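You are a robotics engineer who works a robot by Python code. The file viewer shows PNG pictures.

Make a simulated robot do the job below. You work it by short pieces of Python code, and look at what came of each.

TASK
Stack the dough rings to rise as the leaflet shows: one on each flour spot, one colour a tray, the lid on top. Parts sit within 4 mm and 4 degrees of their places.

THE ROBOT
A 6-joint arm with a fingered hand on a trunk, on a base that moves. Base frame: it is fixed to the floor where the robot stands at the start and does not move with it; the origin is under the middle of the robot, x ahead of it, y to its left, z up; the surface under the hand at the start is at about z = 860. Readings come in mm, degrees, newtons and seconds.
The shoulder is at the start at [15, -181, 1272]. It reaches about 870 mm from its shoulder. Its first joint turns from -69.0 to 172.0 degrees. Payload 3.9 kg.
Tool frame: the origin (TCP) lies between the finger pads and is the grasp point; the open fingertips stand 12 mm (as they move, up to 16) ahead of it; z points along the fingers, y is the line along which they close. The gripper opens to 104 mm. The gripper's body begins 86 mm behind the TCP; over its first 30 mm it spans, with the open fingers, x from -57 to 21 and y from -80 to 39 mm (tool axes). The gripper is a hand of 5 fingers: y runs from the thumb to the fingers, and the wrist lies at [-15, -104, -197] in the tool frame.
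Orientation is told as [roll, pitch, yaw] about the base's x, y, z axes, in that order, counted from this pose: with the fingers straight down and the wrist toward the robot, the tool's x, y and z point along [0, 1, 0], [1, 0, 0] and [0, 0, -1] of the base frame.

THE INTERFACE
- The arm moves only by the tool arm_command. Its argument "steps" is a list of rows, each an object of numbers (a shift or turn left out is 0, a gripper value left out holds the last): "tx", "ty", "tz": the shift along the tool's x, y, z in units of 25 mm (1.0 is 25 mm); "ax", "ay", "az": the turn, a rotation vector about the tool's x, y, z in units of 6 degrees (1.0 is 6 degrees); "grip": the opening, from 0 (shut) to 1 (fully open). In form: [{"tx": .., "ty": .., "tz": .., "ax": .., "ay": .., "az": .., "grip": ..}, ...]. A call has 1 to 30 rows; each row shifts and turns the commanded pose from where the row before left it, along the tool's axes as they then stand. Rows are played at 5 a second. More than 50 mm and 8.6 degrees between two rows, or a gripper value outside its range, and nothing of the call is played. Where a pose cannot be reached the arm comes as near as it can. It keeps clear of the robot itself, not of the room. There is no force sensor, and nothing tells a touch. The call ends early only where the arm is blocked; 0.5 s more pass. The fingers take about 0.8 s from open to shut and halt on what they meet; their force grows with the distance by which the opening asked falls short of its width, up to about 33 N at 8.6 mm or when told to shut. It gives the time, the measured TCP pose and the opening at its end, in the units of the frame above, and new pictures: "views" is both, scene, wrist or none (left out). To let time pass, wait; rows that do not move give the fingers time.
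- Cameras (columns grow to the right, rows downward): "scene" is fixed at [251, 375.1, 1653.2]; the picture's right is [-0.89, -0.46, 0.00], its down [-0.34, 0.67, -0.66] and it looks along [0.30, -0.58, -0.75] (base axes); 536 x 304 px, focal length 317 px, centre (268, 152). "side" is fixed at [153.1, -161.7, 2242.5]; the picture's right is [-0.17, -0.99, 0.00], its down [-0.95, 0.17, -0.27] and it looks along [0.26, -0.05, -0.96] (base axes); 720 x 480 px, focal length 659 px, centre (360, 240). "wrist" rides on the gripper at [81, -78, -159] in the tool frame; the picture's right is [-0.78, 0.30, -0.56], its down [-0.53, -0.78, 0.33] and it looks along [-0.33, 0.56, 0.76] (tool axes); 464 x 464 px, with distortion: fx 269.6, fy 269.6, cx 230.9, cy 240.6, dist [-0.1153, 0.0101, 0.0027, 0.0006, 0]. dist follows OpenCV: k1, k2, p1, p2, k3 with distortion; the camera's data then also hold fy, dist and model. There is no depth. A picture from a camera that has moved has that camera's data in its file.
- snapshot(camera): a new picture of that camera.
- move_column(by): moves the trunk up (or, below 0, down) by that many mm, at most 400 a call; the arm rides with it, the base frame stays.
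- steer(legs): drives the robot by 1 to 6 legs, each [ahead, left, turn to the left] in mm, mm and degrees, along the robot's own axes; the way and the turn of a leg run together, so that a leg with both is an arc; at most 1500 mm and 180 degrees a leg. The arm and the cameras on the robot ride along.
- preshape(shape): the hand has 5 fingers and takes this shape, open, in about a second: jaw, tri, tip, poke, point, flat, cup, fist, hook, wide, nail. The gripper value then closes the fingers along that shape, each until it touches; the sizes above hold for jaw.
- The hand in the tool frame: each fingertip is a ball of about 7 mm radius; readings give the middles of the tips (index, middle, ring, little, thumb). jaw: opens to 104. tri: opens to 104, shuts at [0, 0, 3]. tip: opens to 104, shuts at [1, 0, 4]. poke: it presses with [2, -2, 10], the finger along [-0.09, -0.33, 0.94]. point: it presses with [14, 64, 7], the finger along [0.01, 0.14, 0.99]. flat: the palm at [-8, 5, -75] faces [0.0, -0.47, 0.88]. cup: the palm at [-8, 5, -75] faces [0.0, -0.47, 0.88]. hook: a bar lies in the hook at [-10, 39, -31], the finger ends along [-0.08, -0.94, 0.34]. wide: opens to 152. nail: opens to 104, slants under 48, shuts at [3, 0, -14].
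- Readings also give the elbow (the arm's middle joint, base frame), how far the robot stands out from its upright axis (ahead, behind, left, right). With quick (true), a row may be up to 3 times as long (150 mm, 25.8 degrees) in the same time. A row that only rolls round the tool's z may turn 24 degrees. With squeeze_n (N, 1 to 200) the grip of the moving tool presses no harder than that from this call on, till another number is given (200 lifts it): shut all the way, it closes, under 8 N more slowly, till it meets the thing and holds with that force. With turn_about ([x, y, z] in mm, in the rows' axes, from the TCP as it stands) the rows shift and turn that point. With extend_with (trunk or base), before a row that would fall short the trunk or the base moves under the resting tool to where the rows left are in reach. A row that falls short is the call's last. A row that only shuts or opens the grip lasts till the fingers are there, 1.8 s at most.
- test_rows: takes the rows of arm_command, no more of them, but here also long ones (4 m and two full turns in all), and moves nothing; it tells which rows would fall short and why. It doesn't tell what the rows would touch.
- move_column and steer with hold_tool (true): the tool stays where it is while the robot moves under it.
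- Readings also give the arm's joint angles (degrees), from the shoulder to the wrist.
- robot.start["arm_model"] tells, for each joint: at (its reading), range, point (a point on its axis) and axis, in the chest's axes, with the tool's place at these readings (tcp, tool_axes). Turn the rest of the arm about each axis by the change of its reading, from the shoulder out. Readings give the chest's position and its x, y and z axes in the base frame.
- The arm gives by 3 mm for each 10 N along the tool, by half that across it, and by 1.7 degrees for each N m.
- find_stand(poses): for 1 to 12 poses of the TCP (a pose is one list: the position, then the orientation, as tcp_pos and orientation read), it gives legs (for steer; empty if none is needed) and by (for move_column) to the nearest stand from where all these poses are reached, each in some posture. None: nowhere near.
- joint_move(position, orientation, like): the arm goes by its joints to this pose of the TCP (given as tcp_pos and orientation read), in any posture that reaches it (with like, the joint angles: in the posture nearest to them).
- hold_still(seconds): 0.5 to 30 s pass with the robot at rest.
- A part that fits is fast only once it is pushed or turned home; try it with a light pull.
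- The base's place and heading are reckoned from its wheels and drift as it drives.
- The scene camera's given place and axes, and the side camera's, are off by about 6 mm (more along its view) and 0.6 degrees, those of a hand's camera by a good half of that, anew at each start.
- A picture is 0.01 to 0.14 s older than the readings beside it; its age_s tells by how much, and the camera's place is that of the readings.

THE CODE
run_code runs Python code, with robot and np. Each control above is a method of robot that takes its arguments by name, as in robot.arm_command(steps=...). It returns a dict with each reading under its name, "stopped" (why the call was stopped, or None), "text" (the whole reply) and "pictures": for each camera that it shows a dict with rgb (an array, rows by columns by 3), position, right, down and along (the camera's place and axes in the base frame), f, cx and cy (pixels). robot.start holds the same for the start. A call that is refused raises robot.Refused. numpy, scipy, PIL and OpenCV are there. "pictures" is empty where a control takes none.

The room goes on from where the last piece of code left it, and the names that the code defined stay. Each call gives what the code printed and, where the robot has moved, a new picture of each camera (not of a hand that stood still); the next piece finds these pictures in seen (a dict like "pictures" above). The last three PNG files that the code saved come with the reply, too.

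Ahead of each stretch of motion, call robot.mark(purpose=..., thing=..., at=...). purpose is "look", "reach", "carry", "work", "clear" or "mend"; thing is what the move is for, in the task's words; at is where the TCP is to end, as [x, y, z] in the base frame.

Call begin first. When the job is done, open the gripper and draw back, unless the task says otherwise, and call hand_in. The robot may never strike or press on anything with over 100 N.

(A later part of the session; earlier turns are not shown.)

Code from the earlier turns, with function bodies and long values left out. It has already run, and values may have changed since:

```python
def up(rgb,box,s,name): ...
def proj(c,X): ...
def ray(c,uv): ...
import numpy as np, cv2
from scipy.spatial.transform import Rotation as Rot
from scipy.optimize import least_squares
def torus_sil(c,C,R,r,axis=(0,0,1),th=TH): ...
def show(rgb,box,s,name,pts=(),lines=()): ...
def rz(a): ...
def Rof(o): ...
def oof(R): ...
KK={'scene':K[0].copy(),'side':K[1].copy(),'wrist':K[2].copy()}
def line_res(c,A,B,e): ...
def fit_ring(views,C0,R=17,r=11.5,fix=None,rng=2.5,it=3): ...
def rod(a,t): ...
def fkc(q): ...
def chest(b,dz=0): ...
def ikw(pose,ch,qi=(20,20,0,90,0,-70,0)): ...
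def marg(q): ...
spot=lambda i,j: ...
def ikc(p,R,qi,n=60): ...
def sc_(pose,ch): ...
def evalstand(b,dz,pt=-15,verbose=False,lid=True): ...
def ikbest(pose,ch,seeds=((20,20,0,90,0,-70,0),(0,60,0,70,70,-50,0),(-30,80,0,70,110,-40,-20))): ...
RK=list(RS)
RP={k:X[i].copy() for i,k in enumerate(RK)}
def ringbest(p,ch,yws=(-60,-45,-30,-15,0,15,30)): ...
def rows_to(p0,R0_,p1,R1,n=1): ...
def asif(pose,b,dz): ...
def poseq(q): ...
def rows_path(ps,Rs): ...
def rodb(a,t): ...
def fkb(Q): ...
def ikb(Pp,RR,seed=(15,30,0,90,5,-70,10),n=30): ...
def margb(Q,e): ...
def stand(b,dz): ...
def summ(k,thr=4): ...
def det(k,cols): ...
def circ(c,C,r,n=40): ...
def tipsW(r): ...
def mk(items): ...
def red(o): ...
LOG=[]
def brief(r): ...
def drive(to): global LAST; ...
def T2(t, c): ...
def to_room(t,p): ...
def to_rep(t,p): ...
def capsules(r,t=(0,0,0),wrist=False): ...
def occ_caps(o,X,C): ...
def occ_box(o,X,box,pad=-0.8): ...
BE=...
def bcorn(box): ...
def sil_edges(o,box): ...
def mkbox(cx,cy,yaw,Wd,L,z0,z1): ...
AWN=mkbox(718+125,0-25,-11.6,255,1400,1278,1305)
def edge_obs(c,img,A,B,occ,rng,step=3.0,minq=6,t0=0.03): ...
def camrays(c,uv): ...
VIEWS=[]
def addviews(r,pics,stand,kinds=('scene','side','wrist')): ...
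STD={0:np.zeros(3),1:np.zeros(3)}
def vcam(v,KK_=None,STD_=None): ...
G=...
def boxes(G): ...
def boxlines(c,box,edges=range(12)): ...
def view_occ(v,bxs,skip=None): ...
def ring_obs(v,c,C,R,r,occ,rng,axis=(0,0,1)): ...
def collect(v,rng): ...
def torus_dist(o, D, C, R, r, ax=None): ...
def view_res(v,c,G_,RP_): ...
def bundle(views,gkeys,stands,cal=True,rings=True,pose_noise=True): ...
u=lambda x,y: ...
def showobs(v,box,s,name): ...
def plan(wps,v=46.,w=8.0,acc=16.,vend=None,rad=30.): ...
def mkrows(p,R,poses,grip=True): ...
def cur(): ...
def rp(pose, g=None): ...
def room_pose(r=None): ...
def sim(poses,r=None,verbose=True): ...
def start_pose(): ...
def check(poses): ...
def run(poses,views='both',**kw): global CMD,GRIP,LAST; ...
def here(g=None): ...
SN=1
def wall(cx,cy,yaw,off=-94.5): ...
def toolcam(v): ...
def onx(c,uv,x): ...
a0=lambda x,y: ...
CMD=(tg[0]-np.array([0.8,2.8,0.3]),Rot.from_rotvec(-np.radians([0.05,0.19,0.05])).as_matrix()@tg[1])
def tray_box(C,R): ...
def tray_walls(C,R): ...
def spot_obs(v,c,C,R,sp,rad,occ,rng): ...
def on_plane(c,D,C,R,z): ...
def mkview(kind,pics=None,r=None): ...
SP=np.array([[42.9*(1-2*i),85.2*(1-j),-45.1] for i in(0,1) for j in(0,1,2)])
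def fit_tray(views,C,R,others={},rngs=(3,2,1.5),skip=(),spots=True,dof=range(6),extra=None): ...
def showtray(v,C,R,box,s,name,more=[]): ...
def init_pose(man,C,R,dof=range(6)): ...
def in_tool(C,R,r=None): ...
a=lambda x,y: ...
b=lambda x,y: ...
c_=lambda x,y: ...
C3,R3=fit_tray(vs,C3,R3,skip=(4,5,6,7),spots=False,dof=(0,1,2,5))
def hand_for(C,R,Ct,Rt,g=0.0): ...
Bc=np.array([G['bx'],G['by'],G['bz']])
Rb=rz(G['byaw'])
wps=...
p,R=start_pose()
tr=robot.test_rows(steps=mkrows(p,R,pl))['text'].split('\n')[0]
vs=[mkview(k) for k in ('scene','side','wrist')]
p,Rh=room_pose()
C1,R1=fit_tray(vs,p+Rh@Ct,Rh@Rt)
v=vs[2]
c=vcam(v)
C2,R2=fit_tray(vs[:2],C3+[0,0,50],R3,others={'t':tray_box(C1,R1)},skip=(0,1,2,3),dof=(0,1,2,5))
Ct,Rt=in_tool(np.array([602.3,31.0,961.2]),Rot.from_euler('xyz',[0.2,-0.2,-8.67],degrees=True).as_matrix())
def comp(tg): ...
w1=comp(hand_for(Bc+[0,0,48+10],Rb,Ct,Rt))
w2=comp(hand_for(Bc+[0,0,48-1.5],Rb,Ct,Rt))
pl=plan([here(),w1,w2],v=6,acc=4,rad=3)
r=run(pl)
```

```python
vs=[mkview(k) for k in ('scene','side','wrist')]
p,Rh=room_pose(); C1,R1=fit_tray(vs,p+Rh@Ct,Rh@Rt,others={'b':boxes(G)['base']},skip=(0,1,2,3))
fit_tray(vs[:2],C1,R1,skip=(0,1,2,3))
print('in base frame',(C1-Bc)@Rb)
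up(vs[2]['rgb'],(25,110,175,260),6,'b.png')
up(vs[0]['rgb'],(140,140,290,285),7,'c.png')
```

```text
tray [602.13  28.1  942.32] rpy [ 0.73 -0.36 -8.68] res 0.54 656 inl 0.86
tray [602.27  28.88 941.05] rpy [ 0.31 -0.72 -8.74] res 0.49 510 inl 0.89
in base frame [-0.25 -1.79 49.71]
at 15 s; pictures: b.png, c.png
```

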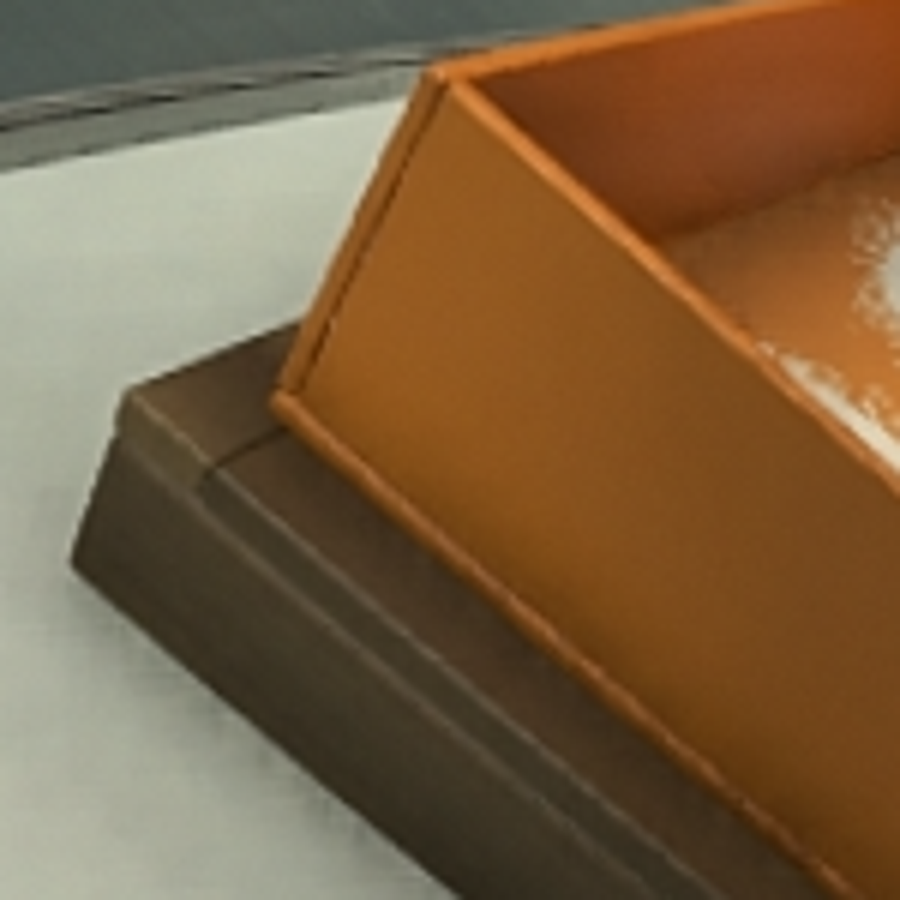

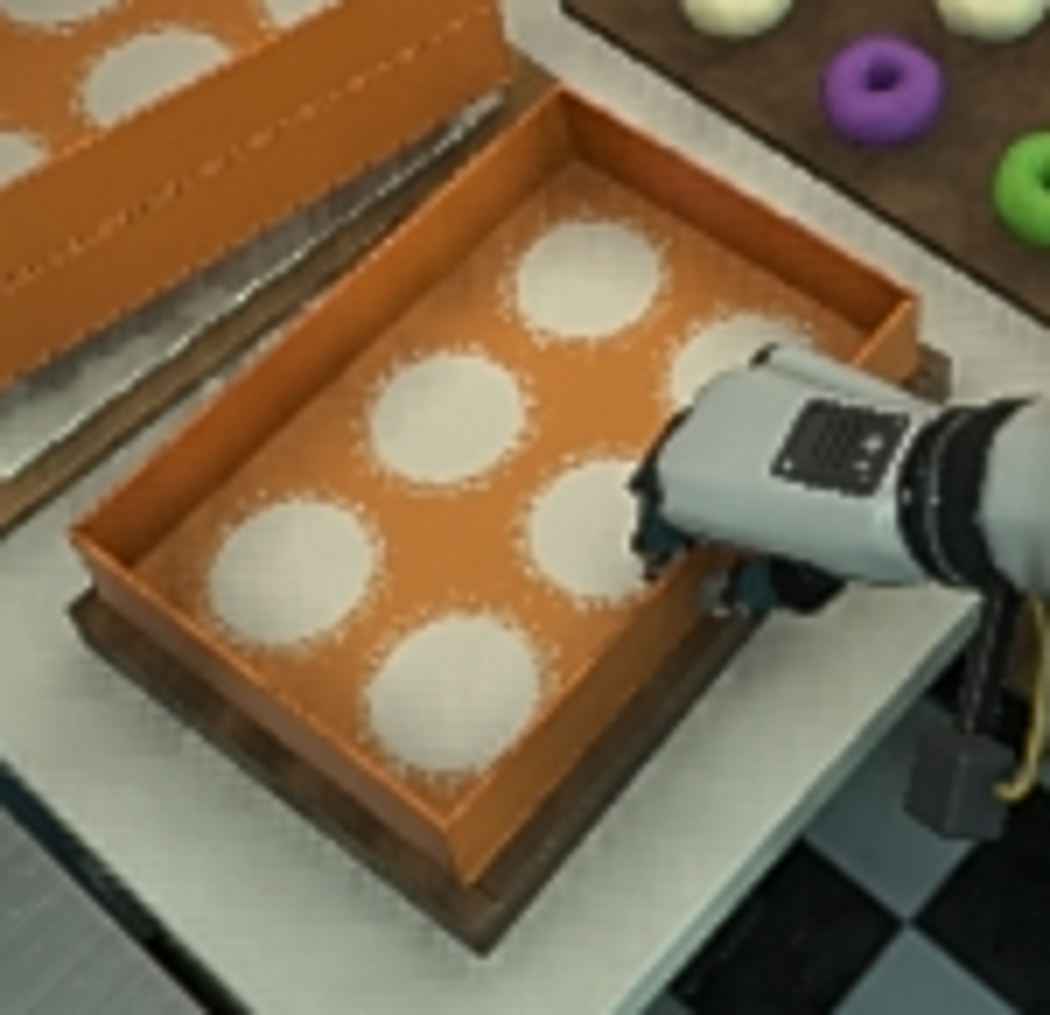

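```python
p,R=start_pose()
up1=(p+[0,0,4],R,0.27)
robot.mark(purpose='clear',thing='first tray',at=[float(x) for x in p+[0,0,62]])
k=(1,1); hov=rp([RP[k][0],RP[k][1],950,0,0,-20],0.6)
pl1=[(p+[0,0,1],R,0.12),(p+[0,0,3],R,0.25)]+plan([(p+[0,0,3],R,0.25),(p+[0,0,66],R,0.25),rp([530,-150,985,0,-8,-12],0.4),hov],rad=[22,60])
sim(pl1); tr=robot.test_rows(steps=mkrows(p,R,pl1))['text'].split('\n')[0]; print(tr)
if tr.startswith('every'):
    r=run(pl1,views=None)
    robot.mark(purpose='reach',thing='cream ring',at=[float(x) for x in hov[0]])
    r=robot.preshape(shape='tip'); LAST=r; LOG.append(r); GRIP=1.0; print(r['text'])
```

```text
rows 14 margin -34.6 at 8 [-17.  73.   0. 122.  43. -55.  54.] maxdq 30.6 end [-10.  76.   0.  85.  57. -48.  37.]
would fall short: row 7, 8, 9, 10, 11, 12, 13 (row 7: the arm can't take that pose from this posture; short by 31.0 mm and 3.0 degrees; the last pose is in reach with the trunk moved by 50.0 mm; with extend_with the robot looks for a place from which the rows are in reach)
at 15 s; pictures: scene, wrist, side
```

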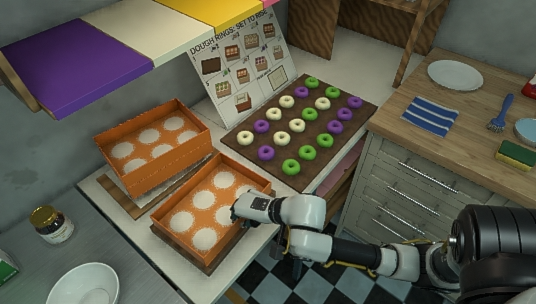

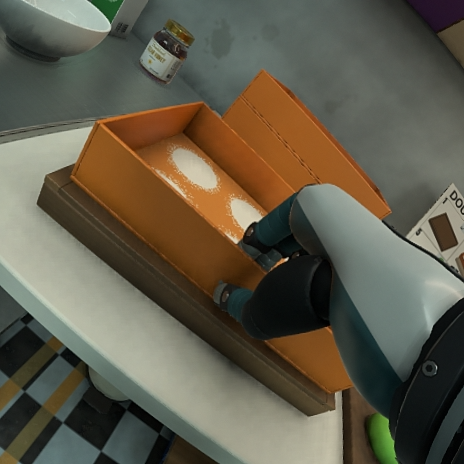

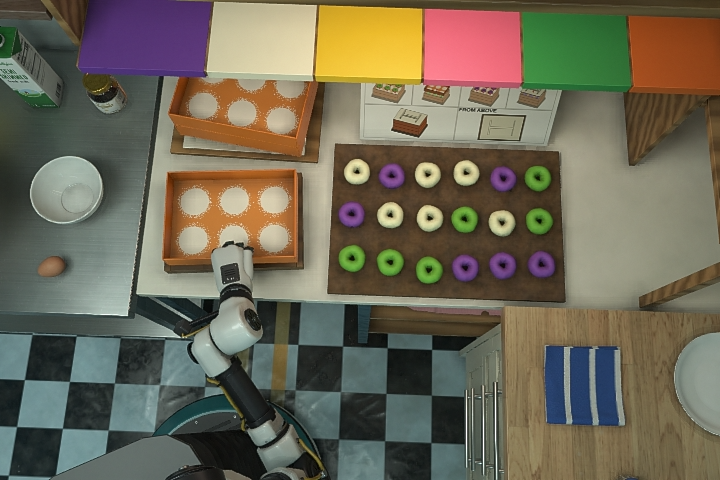

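```python
lib8=r'''
def marg2(Q,e):
    p,R,ps,ax=fkb(Q); J=np.concatenate([np.cross(ax,p[:,None]-ps),ax*300],2); sv=np.linalg.svd(J,compute_uv=False)[:,-1]
    m=margb(Q,e); return np.where(e<1,np.minimum(m,(sv-15)*0.6),m)
def chest_now(r=None):
    r=r or LAST; return np.array(r['chest position']),np.array(r['chest axes']).T
def path_marg(poses,ch=None,seed=(15,30,0,90,5,-70,10)):
    cp,Cx=ch or chest_now()
    Pp=np.array([x[0] for x in poses]); RR=np.array([x[1] for x in poses])
    Q,e=ikb((Pp-cp)@Cx,Cx.T@RR,seed,n=25); return Q,marg2(Q,e)
def sim(poses,r=None,verbose=True):
    r=r or LAST; q=np.array(r['joint angles'],float); cp,Cx=chest_now(r); Q=[];E=[]
    for p,R,g in poses:
        q,e=ikc(Cx.T@(p-cp),Cx.T@R,q); Q.append(q); E.append(e)
    Q=np.array(Q); m=marg2(Q,np.array(E)); dq=np.abs(np.diff(np.vstack([r['joint angles'],Q]),axis=0)).max()
    if verbose: print('rows',len(poses),'margin',m.min().round(1),'at',m.argmin(),Q[m.argmin()].round(0),'maxdq',dq.round(1),'end',Q[-1].round(0))
    return Q,m
def ok_rows(poses):
    p,R=start_pose(); st=max(1,int(np.ceil(len(poses)/30))); ps=poses[::-1][::st][::-1]
    t=robot.test_rows(steps=mkrows(p,R,ps))['text'].split('\n')[0]
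    if not t.startswith('every'): print(t)
    return t.startswith('every')
def gridmap(xs,ys,z,yaws,ch=None,frame=None):
    for yw in yaws:
        poses=[(frame or rp)([x,y,z,0,0,yw]) for x in xs for y in ys]
        Q,m=path_marg(poses,ch); print('yaw',yw,'ys',list(ys))
        for x,row in zip(xs,m.reshape(len(xs),-1)): print('  ',x,np.maximum(row,-9).astype(int))
'''
exec(lib8)
gridmap([700,660,620,580,540,500],range(150,-401,-50),965,(-45,-20,10,37))
```

```text
yaw -45 ys [150, 100, 50, 0, -50, -100, -150, -200, -250, -300, -350, -400]
   700 [ 9 14 20 25 25 24 22 18 13 -9 -9 -9]
   660 [ 7 12 18 22 23 26 29 27 23 17  5 -9]
   620 [ 2  9 16 17 18 21 24 30 31 26 20  5]
   580 [-1  5 13 13 14 17 22 29 25 21 20 17]
   540 [-6  1 10  9 10 14 21  6 -9 -9 -9  0]
   500 [-9 -3  7  6  7 14 -9 -9 -9 -9 -9 -9]
yaw -20 ys [150, 100, 50, 0, -50, -100, -150, -200, -250, -300, -350, -400]
   700 [12 18 24 29 29 27 25 21 15 -9 -9 -9]
   660 [ 9 15 22 27 29 33 32 29 25 18 -9 -9]
   620 [ 5 12 21 23 26 30 36 34 29 25 17 -9]
   580 [ 0  9 18 19 23 30 24 14  7  8 13 11]
   540 [-4  5 15 16 23 14 -9 -9 -9 -9 -9 -6]
   500 [-9  1 12 14 13 -9 -9 -9 -9 -9 -9 -9]
yaw 10 ys [150, 100, 50, 0, -50, -100, -150, -200, -250, -300, -350, -400]
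   700 [18 24 31 30 29 26 22 15 -9 -9 -9 -9]
   660 [15 23 29 31 35 33 30 25 18 -9 -9 -9]
   620 [13 21 26 30 35 39 33 28 23 15 -9 -9]
   580 [ 9 20 23 30 33 23 13  7  9 13  9 -9]
   540 [ 6 17 22 23 13 -9 -9 -9 -9 -9  2  0]
   500 [ 1 14 14 11 -9 -9 -9 -9 -9 -9 -9 -1]
yaw 37 ys [150, 100, 50, 0, -50, -100, -150, -200, -250, -300, -350, -400]
   700 [25 28 27 26 23 18  0 -9 -9 -9 -9 -9]
   660 [23 26 28 30 31 27 22  9 -9 -9 -9 -9]
   620 [21 23 26 30 34 34 30 23  9 -9 -9 -9]
   580 [18 21 27 34 32 26 21 19 17  4 -9 -9]
   540 [15 21 26 26 12 -9 -9 -9  4  9 -9 -9]
   500 [12 17 17 -2 -9 -9 -9 -9 -9 -9  4 -9]
at 15 s; pictures: none, as the robot has not moved
```

```python
cp,Cx=chest_now()
print('dz75 z965'); gridmap([700,660,620,580,540,500,460],range(150,-451,-50),965,(-50,-20,37),(cp+[0,0,78],Cx))
print('dz75 z888'); gridmap([700,660,620,580,540,500,460],range(150,-451,-50),888,(-50,-20),(cp+[0,0,78],Cx))
print('dz0 z888'); gridmap([700,660,620,580,540,500,460],range(150,-451,-50),888,(-50,-20),(cp,Cx))
```

```text
dz75 z965
yaw -50 ys [150, 100, 50, 0, -50, -100, -150, -200, -250, -300, -350, -400, -450]
   700 [ 9 14 18 19 19 18 15 11 -4 -9 -9 -9 -9]
   660 [ 6 11 16 22 27 26 24 21 17  9 -9 -9 -9]
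   620 [ 2  7 13 20 27 30 31 29 25 21 13 -9 -9]
   580 [-2  4 11 18 24 26 30 35 32 28 22 13 -9]
   540 [-6  0  7 16 20 23 28 35 29 25 23 20  8]
   500 [-9 -5  2 11 18 21 28 16 -2 -9 -9  6 12]
   460 [-9 -9 -3  7 16 21 10 -9 -9 -9 -9 -9 -9]
yaw -20 ys [150, 100, 50, 0, -50, -100, -150, -200, -250, -300, -350, -400, -450]
   700 [11 16 22 25 25 23 20 15  3 -9 -9 -9 -9]
   660 [ 8 14 20 27 32 30 28 25 20 11 -9 -9 -9]
   620 [ 4 11 18 26 33 36 34 31 27 22 10 -9 -9]
   580 [ 0  7 16 24 33 40 40 36 30 26 21  2 -9]
   540 [-4  3 12 21 31 36 27 16  8  8 13 13 -9]
   500 [-9 -3  7 19 26 20 -9 -9 -9 -9 -9  0  6]
   460 [-9 -9  3 18 18 -9 -9 -9 -9 -9 -9 -9  0]
yaw 37 ys [150, 100, 50, 0, -50, -100, -150, -200, -250, -300, -350, -400, -450]
   700 [23 24 23 21 17  7 -9 -9 -9 -9 -9 -9 -9]
   660 [21 28 31 29 27 23 16 -9 -9 -9 -9 -9 -9]
   620 [19 27 35 36 34 30 26 19 -9 -9 -9 -9 -9]
   580 [17 26 36 41 39 36 31 25 16 -9 -9 -9 -9]
   540 [15 25 33 36 34 26 21 19 18 10 -9 -9 -9]
   500 [10 22 25 27 15 -9 -9 -6  5 11 -1 -9 -9]
   460 [ 5 17 17 10 -9 -9 -9 -9 -9 -4  6 -9 -9]
dz75 z888
yaw -50 ys [150, 100, 50, 0, -50, -100, -150, -200, -250, -300, -350, -400, -450]
   700 [ 4  8 10 11 11  9  3 -9 -9 -9 -9 -9 -9]
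   660 [ 7 11 15 20 20 19 17 13  5 -9 -9 -9 -9]
   620 [ 3  7 13 18 24 26 25 22 18 11 -9 -9 -9]
   580 [-1  4 10 16 23 29 31 29 26 21 13 -9 -9]
   540 [-5  0  5 12 19 26 32 34 31 27 22 13 -9]
   500 [-9 -6  0  7 15 24 34 39 36 32 28 21  6]
   460 [-9 -9 -4  5 15 27 38 34 26 20 20 20 16]
yaw -20 ys [150, 100, 50, 0, -50, -100, -150, -200, -250, -300, -350, -400, -450]
   700 [12 16 19 19 18 15 11 -9 -9 -9 -9 -9 -9]
   660 [ 8 13 18 24 26 24 21 17  9 -9 -9 -9 -9]
   620 [ 4 10 16 23 29 30 28 25 20 12 -9 -9 -9]
   580 [ 0  6 13 20 27 33 34 31 27 22 11 -9 -9]
   540 [-5  1  8 16 24 32 38 35 29 25 21  0 -9]
   500 [-9 -4  4 15 26 36 39 30 22 17 16 14 -9]
   460 [-9 -8  2 15 28 33 25 11  1  1  2  8  4]
dz0 z888
yaw -50 ys [150, 100, 50, 0, -50, -100, -150, -200, -250, -300, -350, -400, -450]
   700 [ 9 14 18 19 19 18 15 11 -3 -9 -9 -9 -9]
   660 [ 6 11 16 22 27 26 24 21 17  9 -9 -9 -9]
   620 [ 2  7 13 20 27 30 31 29 26 21 13 -9 -9]
   580 [-2  4 11 18 24 26 30 35 32 28 22 13 -9]
   540 [-6  0  7 16 20 23 28 35 29 25 23 20  8]
   500 [-9 -5  2 11 18 21 28 16 -5 -9 -9  5 12]
   460 [-9 -9 -3  7 16 21  9 -9 -9 -9 -9 -9 -9]
yaw -20 ys [150, 100, 50, 0, -50, -100, -150, -200, -250, -300, -350, -400, -450]
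   700 [11 16 22 26 25 23 20 15  3 -9 -9 -9 -9]
   660 [ 8 14 20 27 32 30 28 25 20 11 -9 -9 -9]
   620 [ 4 11 18 26 33 36 34 31 27 22 10 -9 -9]
   580 [ 0  7 16 24 33 40 40 36 30 26 21  2 -9]
   540 [-4  3 12 21 31 36 26 15  7  8 13 13 -9]
   500 [-9 -2  7 19 26 20 -9 -9 -9 -9 -9 -1  6]
   460 [-9 -9  3 18 18 -9 -9 -9 -9 -9 -9 -9 -1]
at 15 s; pictures: none, as the robot has not moved
```

```python
p,R=start_pose()
k=(1,1); hov=rp([RP[k][0],RP[k][1],945,0,0,-50],0.8)
pl1=[(p+[0,0,1],R,0.12),(p+[0,0,3],R,0.25)]+plan([(p+[0,0,3],R,0.25),(p+[4,0,68],R,0.25),rp([600,-90,980,0,-3,-28],0.45),rp([590,-220,962,0,0,-50],0.7),hov],rad=[22,60,50])
Q,m=sim(pl1); print(m.round())
if m.min()>0 and ok_rows(pl1):
    robot.mark(purpose='clear',thing='first tray',at=[float(x) for x in hov[0]])
    r=run(pl1,views=None)
    robot.mark(purpose='reach',thing='cream ring',at=[float(x) for x in hov[0]])
    r=robot.preshape(shape='tip'); LAST=r; LOG.append(r); GRIP=1.0; print(r['text'])
```

```text
rows 16 margin 13.3 at 4 [ -6.  27.   0. 131.   3. -70.  29.] maxdq 6.7 end [ -0.  65.   0.  86.  32. -70.  67.]
[19. 19. 18. 15. 13. 17. 23. 29. 28. 27. 27. 28. 31. 24. 19. 17.]
t 20.0 room [ 557.69 -300.16  945.8 ] [ -0.2    0.   -49.77] err [1.05 0.92 0.8 ] [-0.13  0.15  0.23] w 82.6 q [ -2.  67.   0.  89.  33. -71.  69.] chest z 1272.0
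time_s: 20.9
tcp_pos: [553.2, -312.6, 946.0]
orientation: [-0.2, 0.0, -50.1]
gripper_width: 103.0
shape: tip
fingertips: [[0.2, 58.0, 3.0], [-8.4, -2.8, -41.8], [-25.1, -6.6, -49.8], [-37.1, -8.9, -54.8], [0.2, -59.0, 1.9]]
joint angles: [-1.9, 67.2, 0.0, 88.9, 32.7, -70.8, 68.9]
elbow: [160.8, -221.8, 1140.2]
trunk travel left (down, up): [-375.0, 82.0]
robot x, y, heading: [17.4, 244.3, 12.8]
stands out: [440.0, 309.0, 284.0, 724.0]
chest position: [-6.7, 234.0, 1272.0]
chest axes: [[0.9749, 0.222, -0.0193], [-0.222, 0.975, 0.0044], [0.0198, 0.0, 0.9998]]
at 21 s; pictures: scene, wrist, side
```

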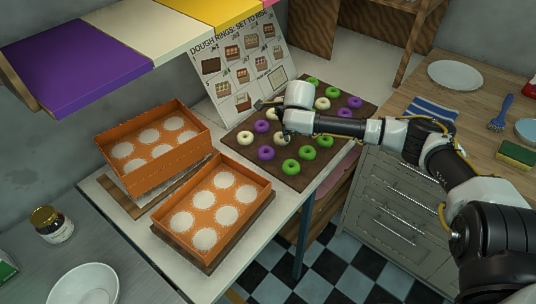

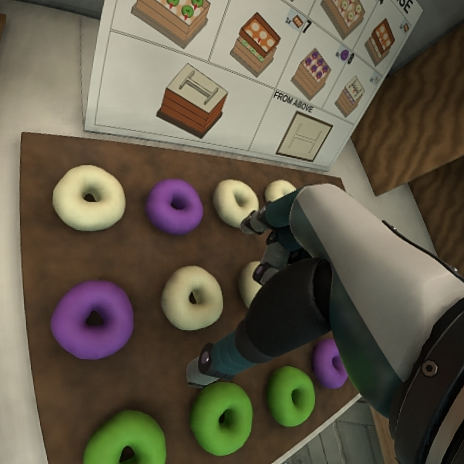

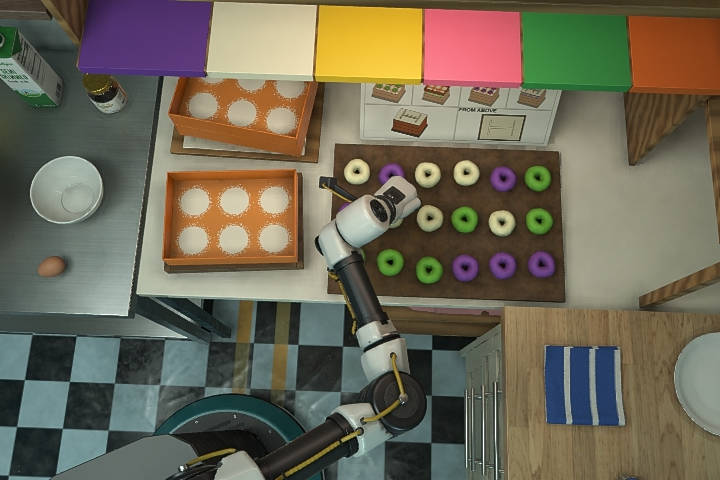

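```python
lib9=r'''
PALM=np.array([(298,184),(335,179),(464,262),(464,464),(396,464),(390,415),(342,364),(326,334),(300,300),(296,260),(286,215)],np.int32)
def wrist_mask(v):
    if 'mask' in v: return v['mask']
    M=np.zeros((464,464),np.uint8); cv2.fillPoly(M,[PALM],1); tc=toolcam(v); F=np.array(v['r']['fingertips'])
    def cap(a,b,ra,rb):
        for f in np.linspace(0,1,14):
            cv2.fillPoly(M,[np.round(circ(tc,np.array(a)*(1-f)+np.array(b)*f,ra*(1-f)+rb*f,20)).astype(np.int32)],1)
    for f,kn in zip(F[:4],[(8,25,-72),(-10,28,-74),(-28,25,-75),(-44,18,-82)]):
        if f[2]>-25:
            pip=np.array([f[0]*.5+kn[0]*.5,37+f[1]*.27,-36+(f[2]-3)*.8]); cap(f,pip,8.5,11); cap(pip,kn,11,13)
        else:
            pip=np.array([kn[0],32,-36]); cap(f,pip,9,12); cap(pip,kn,12,13)
    t=F[4]; ip=t+[2,-9+(-t[1]-8)*.25,-19]; mp=np.array([0,-30+t[1]*.35,-55]); cap(t,ip,9,9.5); cap(ip,mp,9.5,14); cap(mp,(0,-38,-85),17,19); cap((0,-38,-85),(0,-35,-100),19,15)
    v['mask']=cv2.dilate(M,np.ones((5,5),np.uint8))>0; return v['mask']
def view_occ(v,bxs,skip=None):
    if v['kind']=='wrist':
        M=wrist_mask(v); c=vcam(v)
        def hand(o,X):
            p=np.clip(np.round(proj(c,X)-.5),0,463).astype(int); return M[p[:,1],p[:,0]]
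    else:
        caps=capsules(v['r'],STD[v['stand']]); hand=lambda o,X:occ_caps(o,X,caps)
    def occ(o,X):
        m=hand(o,X)|occ_box(o,X,AWN)
        for k,b in bxs.items():
            if k!=skip: m|=occ_box(o,X,b)
        return m
    return occ
'''
exec(lib9)
nv=addviews(LAST,seen,1); vw=nv[2]
T1=(np.array([602.3,29,942.6]),rz(-8.6))
for v in nv: v['has']=('base','board'); v['extra']={'t':tray_box(*T1),'s':(C2-[0,0,50],R2,np.array([95,135,50]))}
CALV=[VIEWS[0],VIEWS[4],VIEWS[2],VIEWS[5],VIEWS[8],VIEWS[9],vw]
collect(vw,4)
o,N=bundle(CALV,list(G),[1],rings=False)
for v in CALV: collect(v,1.5)
o,N=bundle(CALV,list(G),[1]); print({k:round(float(v),2) for k,v in G.items()},STD,KK,N)
im=vw['rgb'].copy(); M=wrist_mask(vw); im[M&~cv2.erode(M.astype(np.uint8),np.ones((3,3),np.uint8)).astype(bool)]=(0,0,255)
c=vcam(vw); show(im,(0,100,380,464),3.2,'a.png',pts=[(o_[4],'red') for o_ in vw['obs']],lines=[(torus_sil(c,RP[k],G['rR'],G['rr'])[0],'yellow') for k in RK[:3]+RK[6:8]+RK[12:15]])
T1=fit_tray(nv[:2],*T1,skip=(0,1,2,3))
```

```text
{'zt': 862.96, 'bx': 600.93, 'by': 28.35, 'byaw': -8.26, 'bW': 209.72, 'bL': 289.92, 'bz': 892.1, 'sx': 851.66, 'sy': -33.7, 'syaw': -14.1, 'sW': 189.95, 'sL': 269.89, 'sz0': 910.46, 'sz1': 1059.42, 'dx': 527.85, 'dy': -421.1, 'dyaw': -12.29, 'dW': 339.54, 'dL': 499.15, 'dz': 872.79, 'rz': 887.15, 'rR': 14.41, 'rr': 13.5} {0: array([0., 0., 0.]), 1: array([ 2.57, 12.37,  0.27])} {'scene': array([ 2.55, -3.74,  2.57, -0.35,  0.59, -0.15]), 'side': array([ 3.29,  0.67,  4.3 ,  0.4 , -0.02, -0.15]), 'wrist': array([-0.76,  0.49,  1.19,  0.42, -0.07, -0.1 ])} [[ 0.14 -0.13 -0.24 -0.03  0.02 -0.04]
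 [-0.18  0.32  0.48  0.01  0.02 -0.03]
 [ 0.21 -0.17 -0.82  0.01 -0.01 -0.01]
 [-0.03 -0.1   0.51  0.   -0.04  0.07]
 [-0.15  0.1   0.09  0.03 -0.    0.01]]
tray [600.93  27.27 940.44] rpy [ 0.32 -0.21 -8.72] res 0.47 570 inl 0.9
at 21 s; pictures: a.png
```

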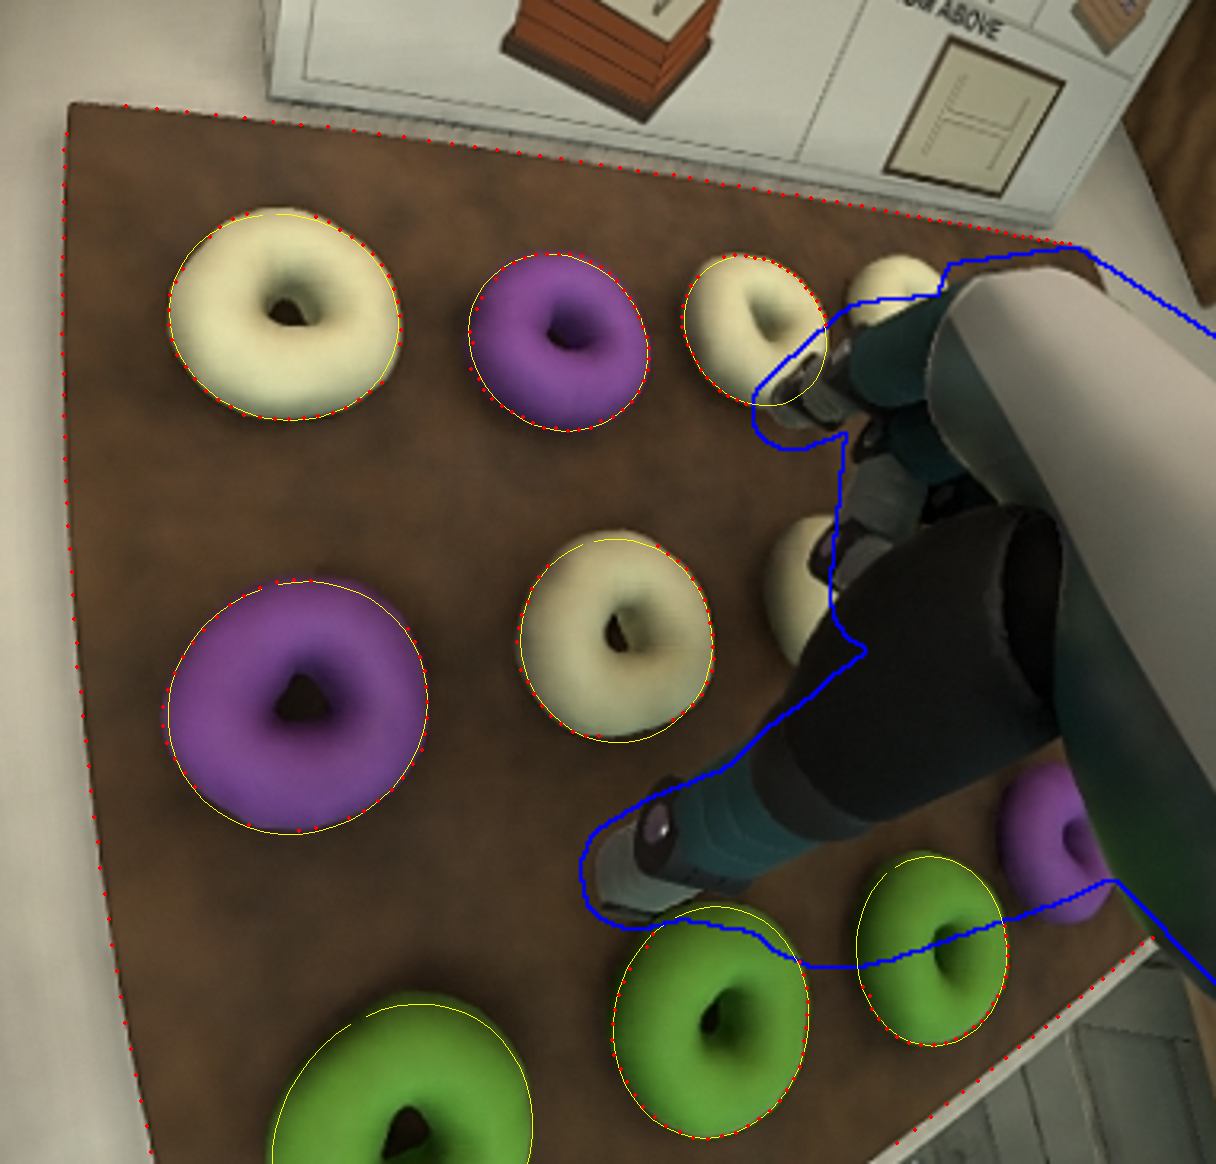

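```python
tc=toolcam(vw); 
for x in (-2,-4): print(x,onx(tc,[(258.7,273.4),(272.5,236.6)],x).round(1).tolist())
print('index',onx(tc,[(246,222),(262,210)],8).round(1).tolist())
def ring_fit(views,C,fixz=True,axis=(0,0,1),others={},rngs=(4,2.5,2),prior=None,verbose=True):
    C=np.array(C,float); axis=np.array(axis,float); z0=C.copy()
    for rng in rngs:
        O=[]
        for v in views:
            c=vcam(v); o=ring_obs(v,c,C,G['rR'],G['rr'],view_occ(v,others),rng*(1 if v['kind']=='wrist' else .6),axis); v['robs']=np.zeros((0,2))
            if o: O.append((c,ray(c,o[0][o[1]]))); v['robs']=o[0][o[1]]
        if not O: print('ring not seen'); return C
        def f(y):
            out=[torus_dist(c['position'],D,y,G['rR'],G['rr'],axis)*np.linalg.norm(y-c['position'])/np.hypot(.8,.3*np.linalg.norm(y-c['position'])/c['f']) for c,D in O]
            return np.r_[np.concatenate(out),[(y-z0)@axis*(30 if fixz else .01)]]
        o=least_squares(f,C,loss='soft_l1',f_scale=1.5); C=o.x
    if verbose: print('ring',C,'n',[len(D) for c,D in O],'res',np.abs(o.fun).mean().round(2))
    return C
k=(1,1); Cr=ring_fit([vw],RP[k]); print(RP[k])
g=rp([Cr[0],Cr[1],G['rz']+3,0,0,-50],0.68); g=(g[0]+g[1]@[-0.2,0.5,0],g[1],g[2])
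pl=plan([here(),(g[0]+[0,0,25],g[1],0.7),g],v=24,acc=10,vend=7); sim(pl)
robot.mark(purpose='reach',thing='cream ring',at=[float(x) for x in g[0]])
r=run(pl,views=None)
r=run([(g[0],g[1],0.0)],squeeze_n=4); print(r['fingertips'])
```

```text
-2 [[-2.0, 3.2, -30.6], [-2.0, 31.6, -34.8]]
-4 [[-4.0, 5.3, -27.5], [-4.0, 34.3, -31.8]]
index [[8.0, 50.7, -8.9], [8.0, 53.1, -27.5]]
ring [ 556.6  -302.36  887.15] n [48] res 0.78
[ 555.47 -302.13  887.15]
rows 5 margin 16.6 at 0 [ -1.  65.   0.  87.  32. -70.  67.] maxdq 3.3 end [  3.  57.   0.  80.  24. -66.  63.]
t 22.5 room [ 557.97 -302.24  893.1 ] [ -0.2    0.   -49.83] err [1.2  0.62 2.95] [-0.13  0.15  0.17] w 56.1 q [  2.  57.   0.  82.  25. -68.  63.] chest z 1272.0
t 23.8 room [ 558.07 -302.14  893.3 ] [ -0.2    0.   -49.83] err [1.3  0.72 3.15] [-0.13  0.15  0.17] w 42.6 q [  2.  57.   0.  82.  24. -68.  63.] chest z 1272.0
[[0.0, 26.8, 4.5], [-9.2, -4.5, -47.0], [-24.3, -7.5, -54.8], [-37.8, -7.8, -61.8], [-0.2, -30.4, 2.9]]
at 24 s; pictures: scene, wrist, side
```

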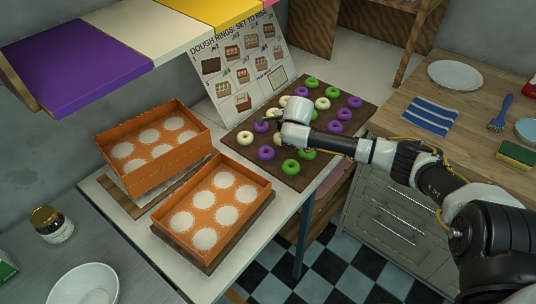

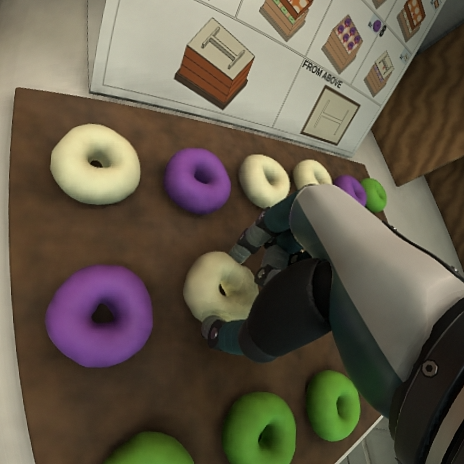

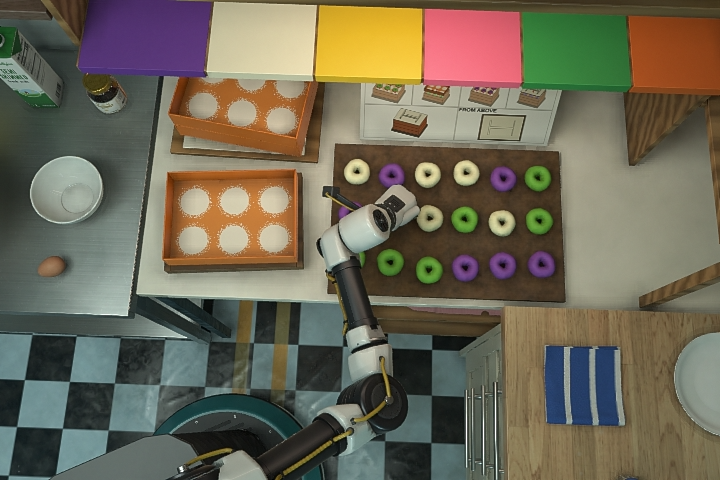

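```python
print(LOG[-2]['fingertips'],LOG[-2]['gripper_width'])
v=mkview('wrist'); c=vcam(v); T=np.array([to_room(STD[1],x) for x in tipsW(LAST)])
show(v['rgb'],(170,215,300,370),7,'a.png',lines=[(circ(c,t,7),'red') for t in T]+[(torus_sil(c,Cr,G['rR'],G['rr'])[0],'yellow')])
up(v['rgb'],(170,215,300,370),7,'b.png')
vs_=mkview('scene'); c=vcam(vs_)
show(vs_['rgb'],(260,105,315,155),16,'c.png',lines=[(circ(c,t,7),'red') for t in T[[0,4]]]+[(torus_sil(c,Cr,G['rR'],G['rr'])[0],'yellow')])
```

```text
[[0.1, 33.9, 4.6], [-7.8, -3.7, -47.5], [-24.2, -7.5, -55.9], [-35.7, -8.5, -63.5], [-0.6, -33.9, 3.5]] 56.1
at 24 s; pictures: a.png, b.png, c.png
```

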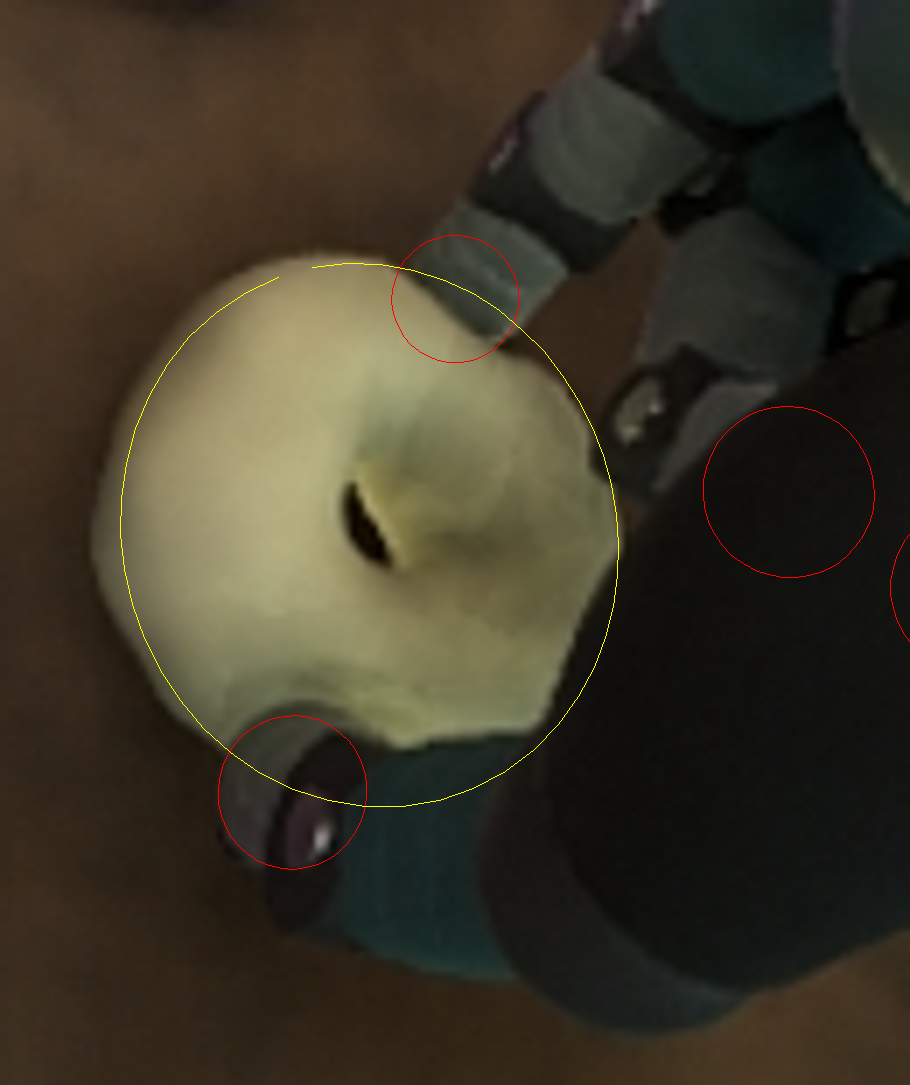

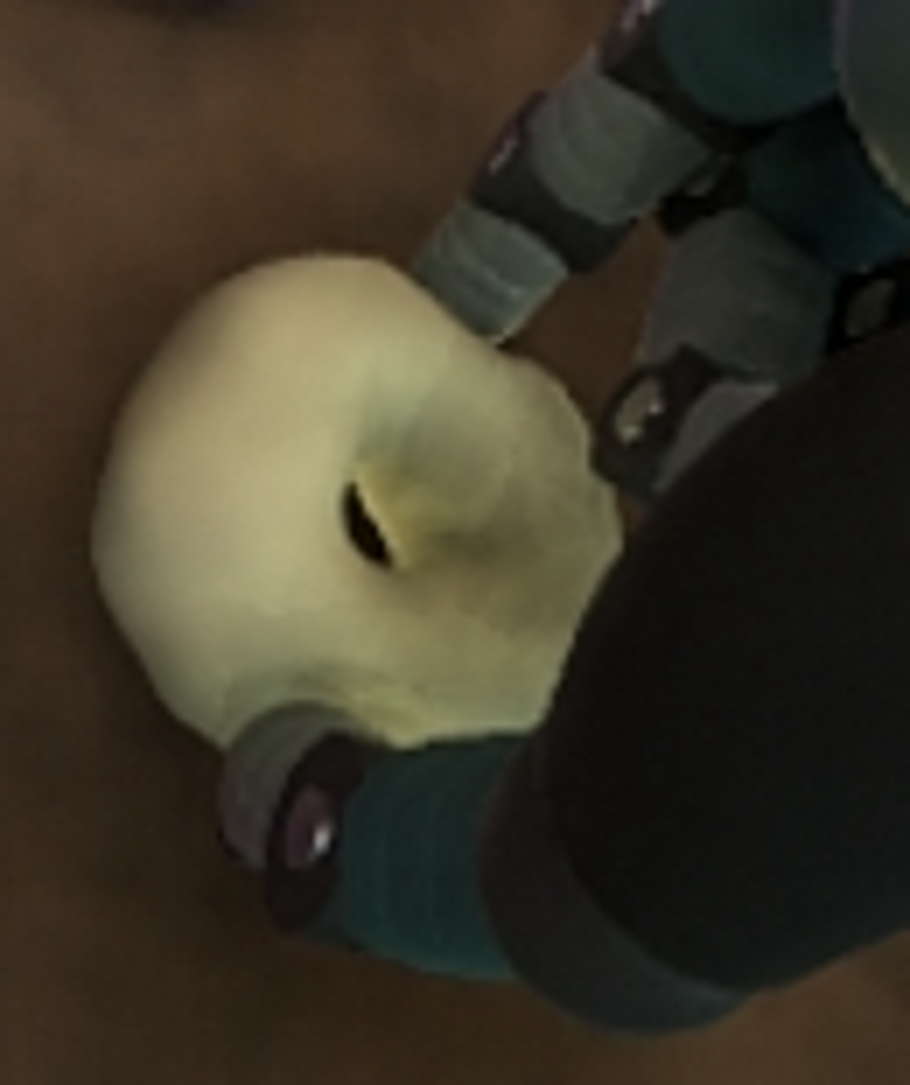

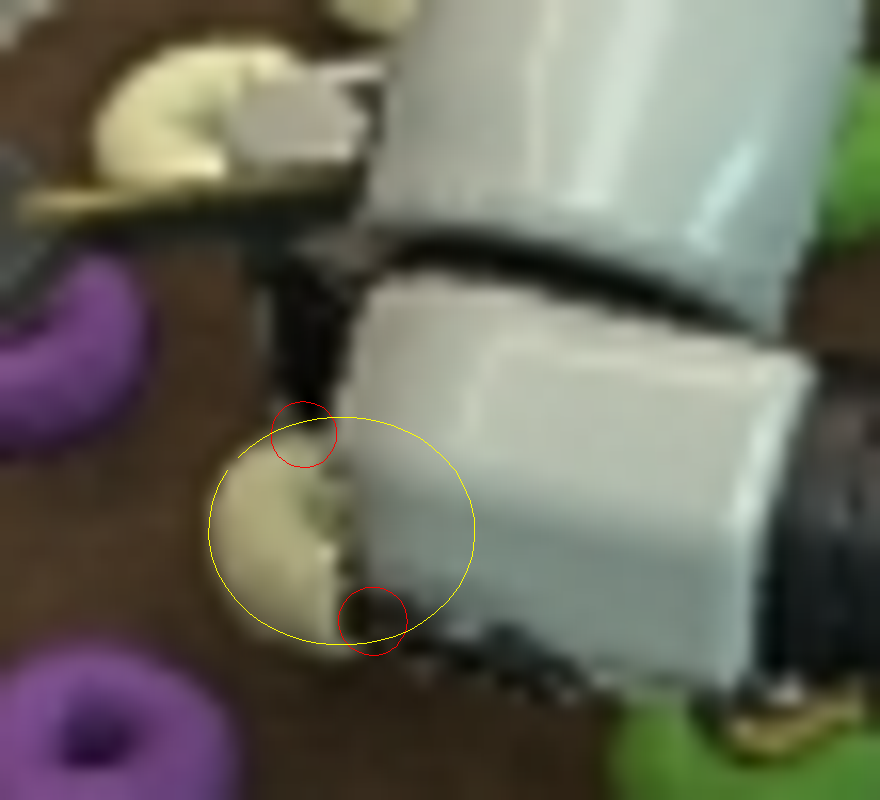

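```python
tc=toolcam(v); a=lambda x,y:(170+x/7,215+y/7)
for x in (6,8): print('index DIP,PIP',onx(tc,[a(512,150),a(635,8)],x).round(1).tolist(),'thumb IP',onx(tc,a(312,828),x+2).round(1),'mid DIP,PIP',onx(tc,[a(640,412),a(702,185)],x-10).round(1).tolist(),'ring?',onx(tc,a(868,305),x-26).round(1))
HAND=[((0,38,4.5),7),((1,44,-11),8.5),((3,47,-30),9.5),((6,36,-55),11),((0,-38,3),7.5),((1,-43,-18),9.5),((0,-42,-40),11),((0,-40,-60),16)]
HSEG=[(0,1),(1,2),(2,3),(4,5),(5,6),(6,7)]
HS=[]
for i,j in HSEG:
    for f in np.linspace(0,1,5): HS.append((np.array(HAND[i][0])*(1-f)+np.array(HAND[j][0])*f,HAND[i][1]*(1-f)+HAND[j][1]*f))
for pip,dip in [((-10,30,-32),(-9,3,-32)),((-27,26,-38),(-25,0,-39)),((-43,18,-49),(-39,-3,-48))]:
    for f in np.linspace(0,1,3): HS.append((np.array(pip)*(1-f)+np.array(dip)*f,9.5))
HSP=np.array([h[0] for h in HS]); HSR=np.array([h[1] for h in HS])
def wall_clear(sp,phi,zc=5.):
    X=HSP@Rof([0,0,phi]).T+[sp[0],sp[1],-45.1+14.4+zc]; dmin=99
    for C,R,h in tray_walls(np.zeros(3),np.eye(3)):
        dmin=min(dmin,(np.linalg.norm(np.maximum(np.abs(X-C)-h,0),axis=1)-HSR).min())
    return dmin
phis=list(range(-75,106,15)); print(phis)
SK=['s00','s01','s02','s10','s11','s12']
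for n,sp in zip(SK,SP): print(n,np.array([wall_clear(sp,ph) for ph in phis]).round(0))
```

```text
index DIP,PIP [[6.0, 38.1, -8.6], [6.0, 50.2, -24.8]] thumb IP [[  8.  -38.8 -18.9]] mid DIP,PIP [[-4.0, 4.8, -30.5], [-4.0, 31.0, -30.5]] ring? [[-20.   23.5 -39.4]]
index DIP,PIP [[8.0, 35.0, -12.6], [8.0, 46.7, -28.4]] thumb IP [[ 10.  -39.9 -22.7]] mid DIP,PIP [[-2.0, 2.8, -33.5], [-2.0, 28.4, -33.5]] ring? [[-18.   21.5 -41.8]]
[-75, -60, -45, -30, -15, 0, 15, 30, 45, 60, 75, 90, 105]
s00 [-5. -0.  5. -1. -5. -6. -4.  1.  3. -4. -8. -9. -6.]
s01 [25. 14.  5. -1. -5. -6. -4.  1.  7.  8. 11. 15. 15.]
s02 [-6. -1.  5. -1. -5. -6. -4.  1.  7.  0. -4. -6. -5.]
s10 [-5. -0.  6.  3. -2. -4. -2.  2.  3. -4. -8. -9. -6.]
s11 [15. 17.  9.  3. -2. -4. -2.  2.  8. 17. 27. 37. 25.]
s12 [-6. -1.  6.  3. -2. -4. -2.  2.  7.  0. -4. -6. -5.]
at 24 s; pictures: none, as the robot has not moved
```

```python
T1=(np.array([600.93,27.3,942.1]),rz(-8.65)); TRAY=T1; TYAW=-8.65
p,Rh=room_pose(); OFF=Rh.T@(Cr-p); OFF[1]=-1.5; print('ring in tool',OFF)
def spot_pose(si,phi,dz,off,tray=None,g=0.0):
    C,R=tray or TRAY; Rh=R@Rof([0,0,phi]); X=C+R@(SP[si]+[0,0,14.4+dz]); p=X-Rh@off; t=STD[SN]
    return (to_rep(t,p),rz(-t[2])@Rh,g)
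p,R=start_pose()
hv=spot_pose(0,-45,18,OFF); top=spot_pose(0,-45,64,OFF)
pl=plan([here(),(p+[2,2,38],R,0),rp([600,-150,978,0,0,-52],0),top,hv],rad=[22,70,22],acc=12,vend=9)
Q,m=sim(pl); print(np.array([to_room(STD[1],x[0]) for x in pl]).round())
if m.min()>0 and ok_rows(pl):
    robot.mark(purpose='carry',thing='cream ring',at=[float(x) for x in hv[0]])
    r=run(pl,squeeze_n=2); print(r['fingertips'])
```

```text
ring in tool [-1.24 -1.5   6.16]
rows 16 margin 10.8 at 15 [ 40.  -4.   0.  68. -37. -92.  62.] maxdq 8.3 end [ 40.  -4.   0.  68. -37. -92.  62.]
[[ 557. -302.  899.]
 [ 559. -300.  917.]
 [ 564. -282.  934.]
 [ 574. -243.  947.]
 [ 585. -204.  960.]
 [ 596. -164.  970.]
 [ 606. -123.  976.]
 [ 615.  -82.  979.]
 [ 625.  -40.  980.]
 [ 635.    1.  980.]
 [ 644.   43.  981.]
 [ 653.   81.  981.]
 [ 657.  102.  973.]
 [ 658.  105.  954.]
 [ 658.  105.  941.]
 [ 658.  105.  936.]]
t 30.2 room [657.56 106.03 937.6 ] [  0.     0.   -53.53] err [-0.48  1.43  2.04] [0.   0.   0.12] w 22.3 q [ 40.  -4.   0.  69. -38. -92.  62.] chest z 1272.0
[[0.0, 17.5, 3.9], [-7.5, -4.5, -51.4], [-25.0, -7.1, -59.7], [-35.9, -7.5, -65.5], [-0.8, -19.9, 3.1]]
at 30 s; pictures: scene, wrist, side
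```

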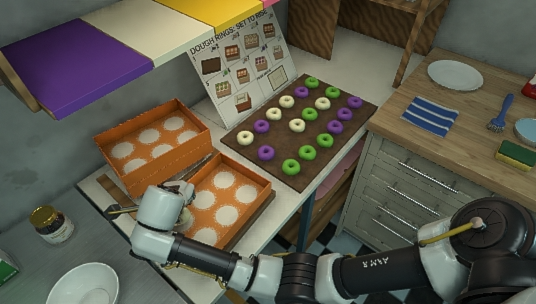

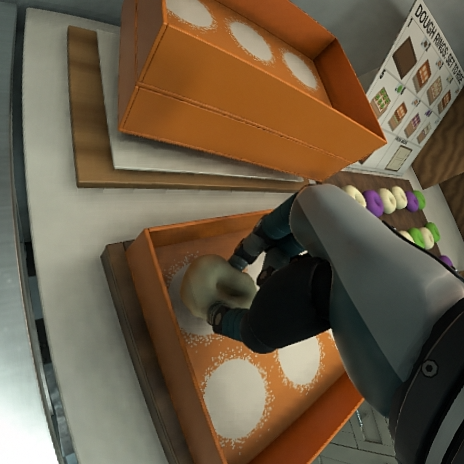

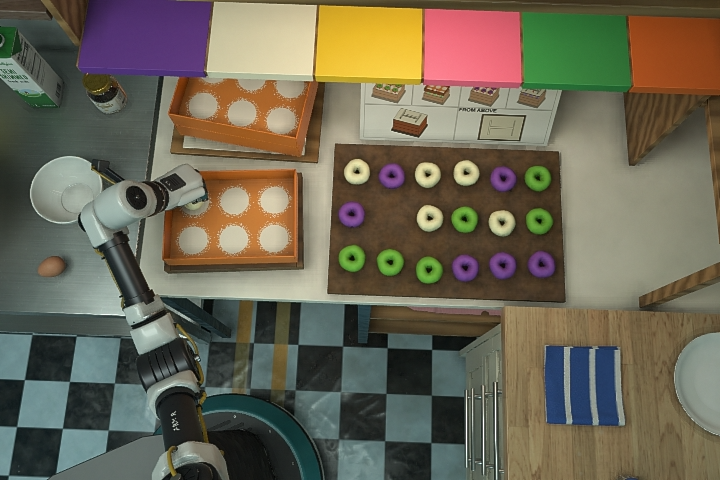

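```python
print(LAST['text'])
v=mkview('wrist'); c=vcam(v); T=np.array([to_room(STD[1],x) for x in tipsW(LAST)])
p,Rh=room_pose()
Ta=fit_tray([v],*TRAY,dof=(0,1,2,5),skip=(0,1,2,3),spots=[3,4])
th=np.linspace(0,2*np.pi,40)
show(v['rgb'],(140,215,300,370),7,'a.png',lines=[(circ(c,t,7),'red') for t in T[[0,4]]]+[(torus_sil(c,p+Rh@OFF,G['rR'],G['rr'])[0],'yellow')])
vs_=mkview('side'); c=vcam(vs_)
show(vs_['rgb'],(165,160,235,230),12,'c.png',lines=[(circ(c,t,7),'red') for t in T[[0,4]]]+[(torus_sil(c,p+Rh@OFF,G['rR'],G['rr'])[0],'yellow')])
```

```text
time_s: 30.2
tcp_pos: [655.9, 93.4, 937.6]
orientation: [0.0, 0.0, -53.8]
gripper_width: 22.3
shape: tip
fingertips: [[0.0, 17.5, 3.9], [-7.5, -4.5, -51.4], [-25.0, -7.1, -59.7], [-35.9, -7.5, -65.5], [-0.8, -19.9, 3.1]]
joint angles: [40.4, -4.3, 0.0, 69.4, -37.6, -92.5, 61.7]
elbow: [289.5, 145.6, 1034.8]
joints allow a turn about the tool's z of: [50.0, -150.0]
trunk travel left (down, up): [-375.0, 82.0]
robot x, y, heading: [17.4, 244.3, 12.8]
stands out: [628.0, 308.0, 284.0, 340.0]
chest position: [-7.5, 237.4, 1272.0]
chest axes: [[0.9748, 0.222, -0.0208], [-0.222, 0.975, 0.0019], [0.0207, 0.0028, 0.9998]]
tray [601.95  27.11 941.14] rpy [ 0.  0. -9.] res 0.47 73 inl 0.99
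at 30 s; pictures: a.png, c.png
```

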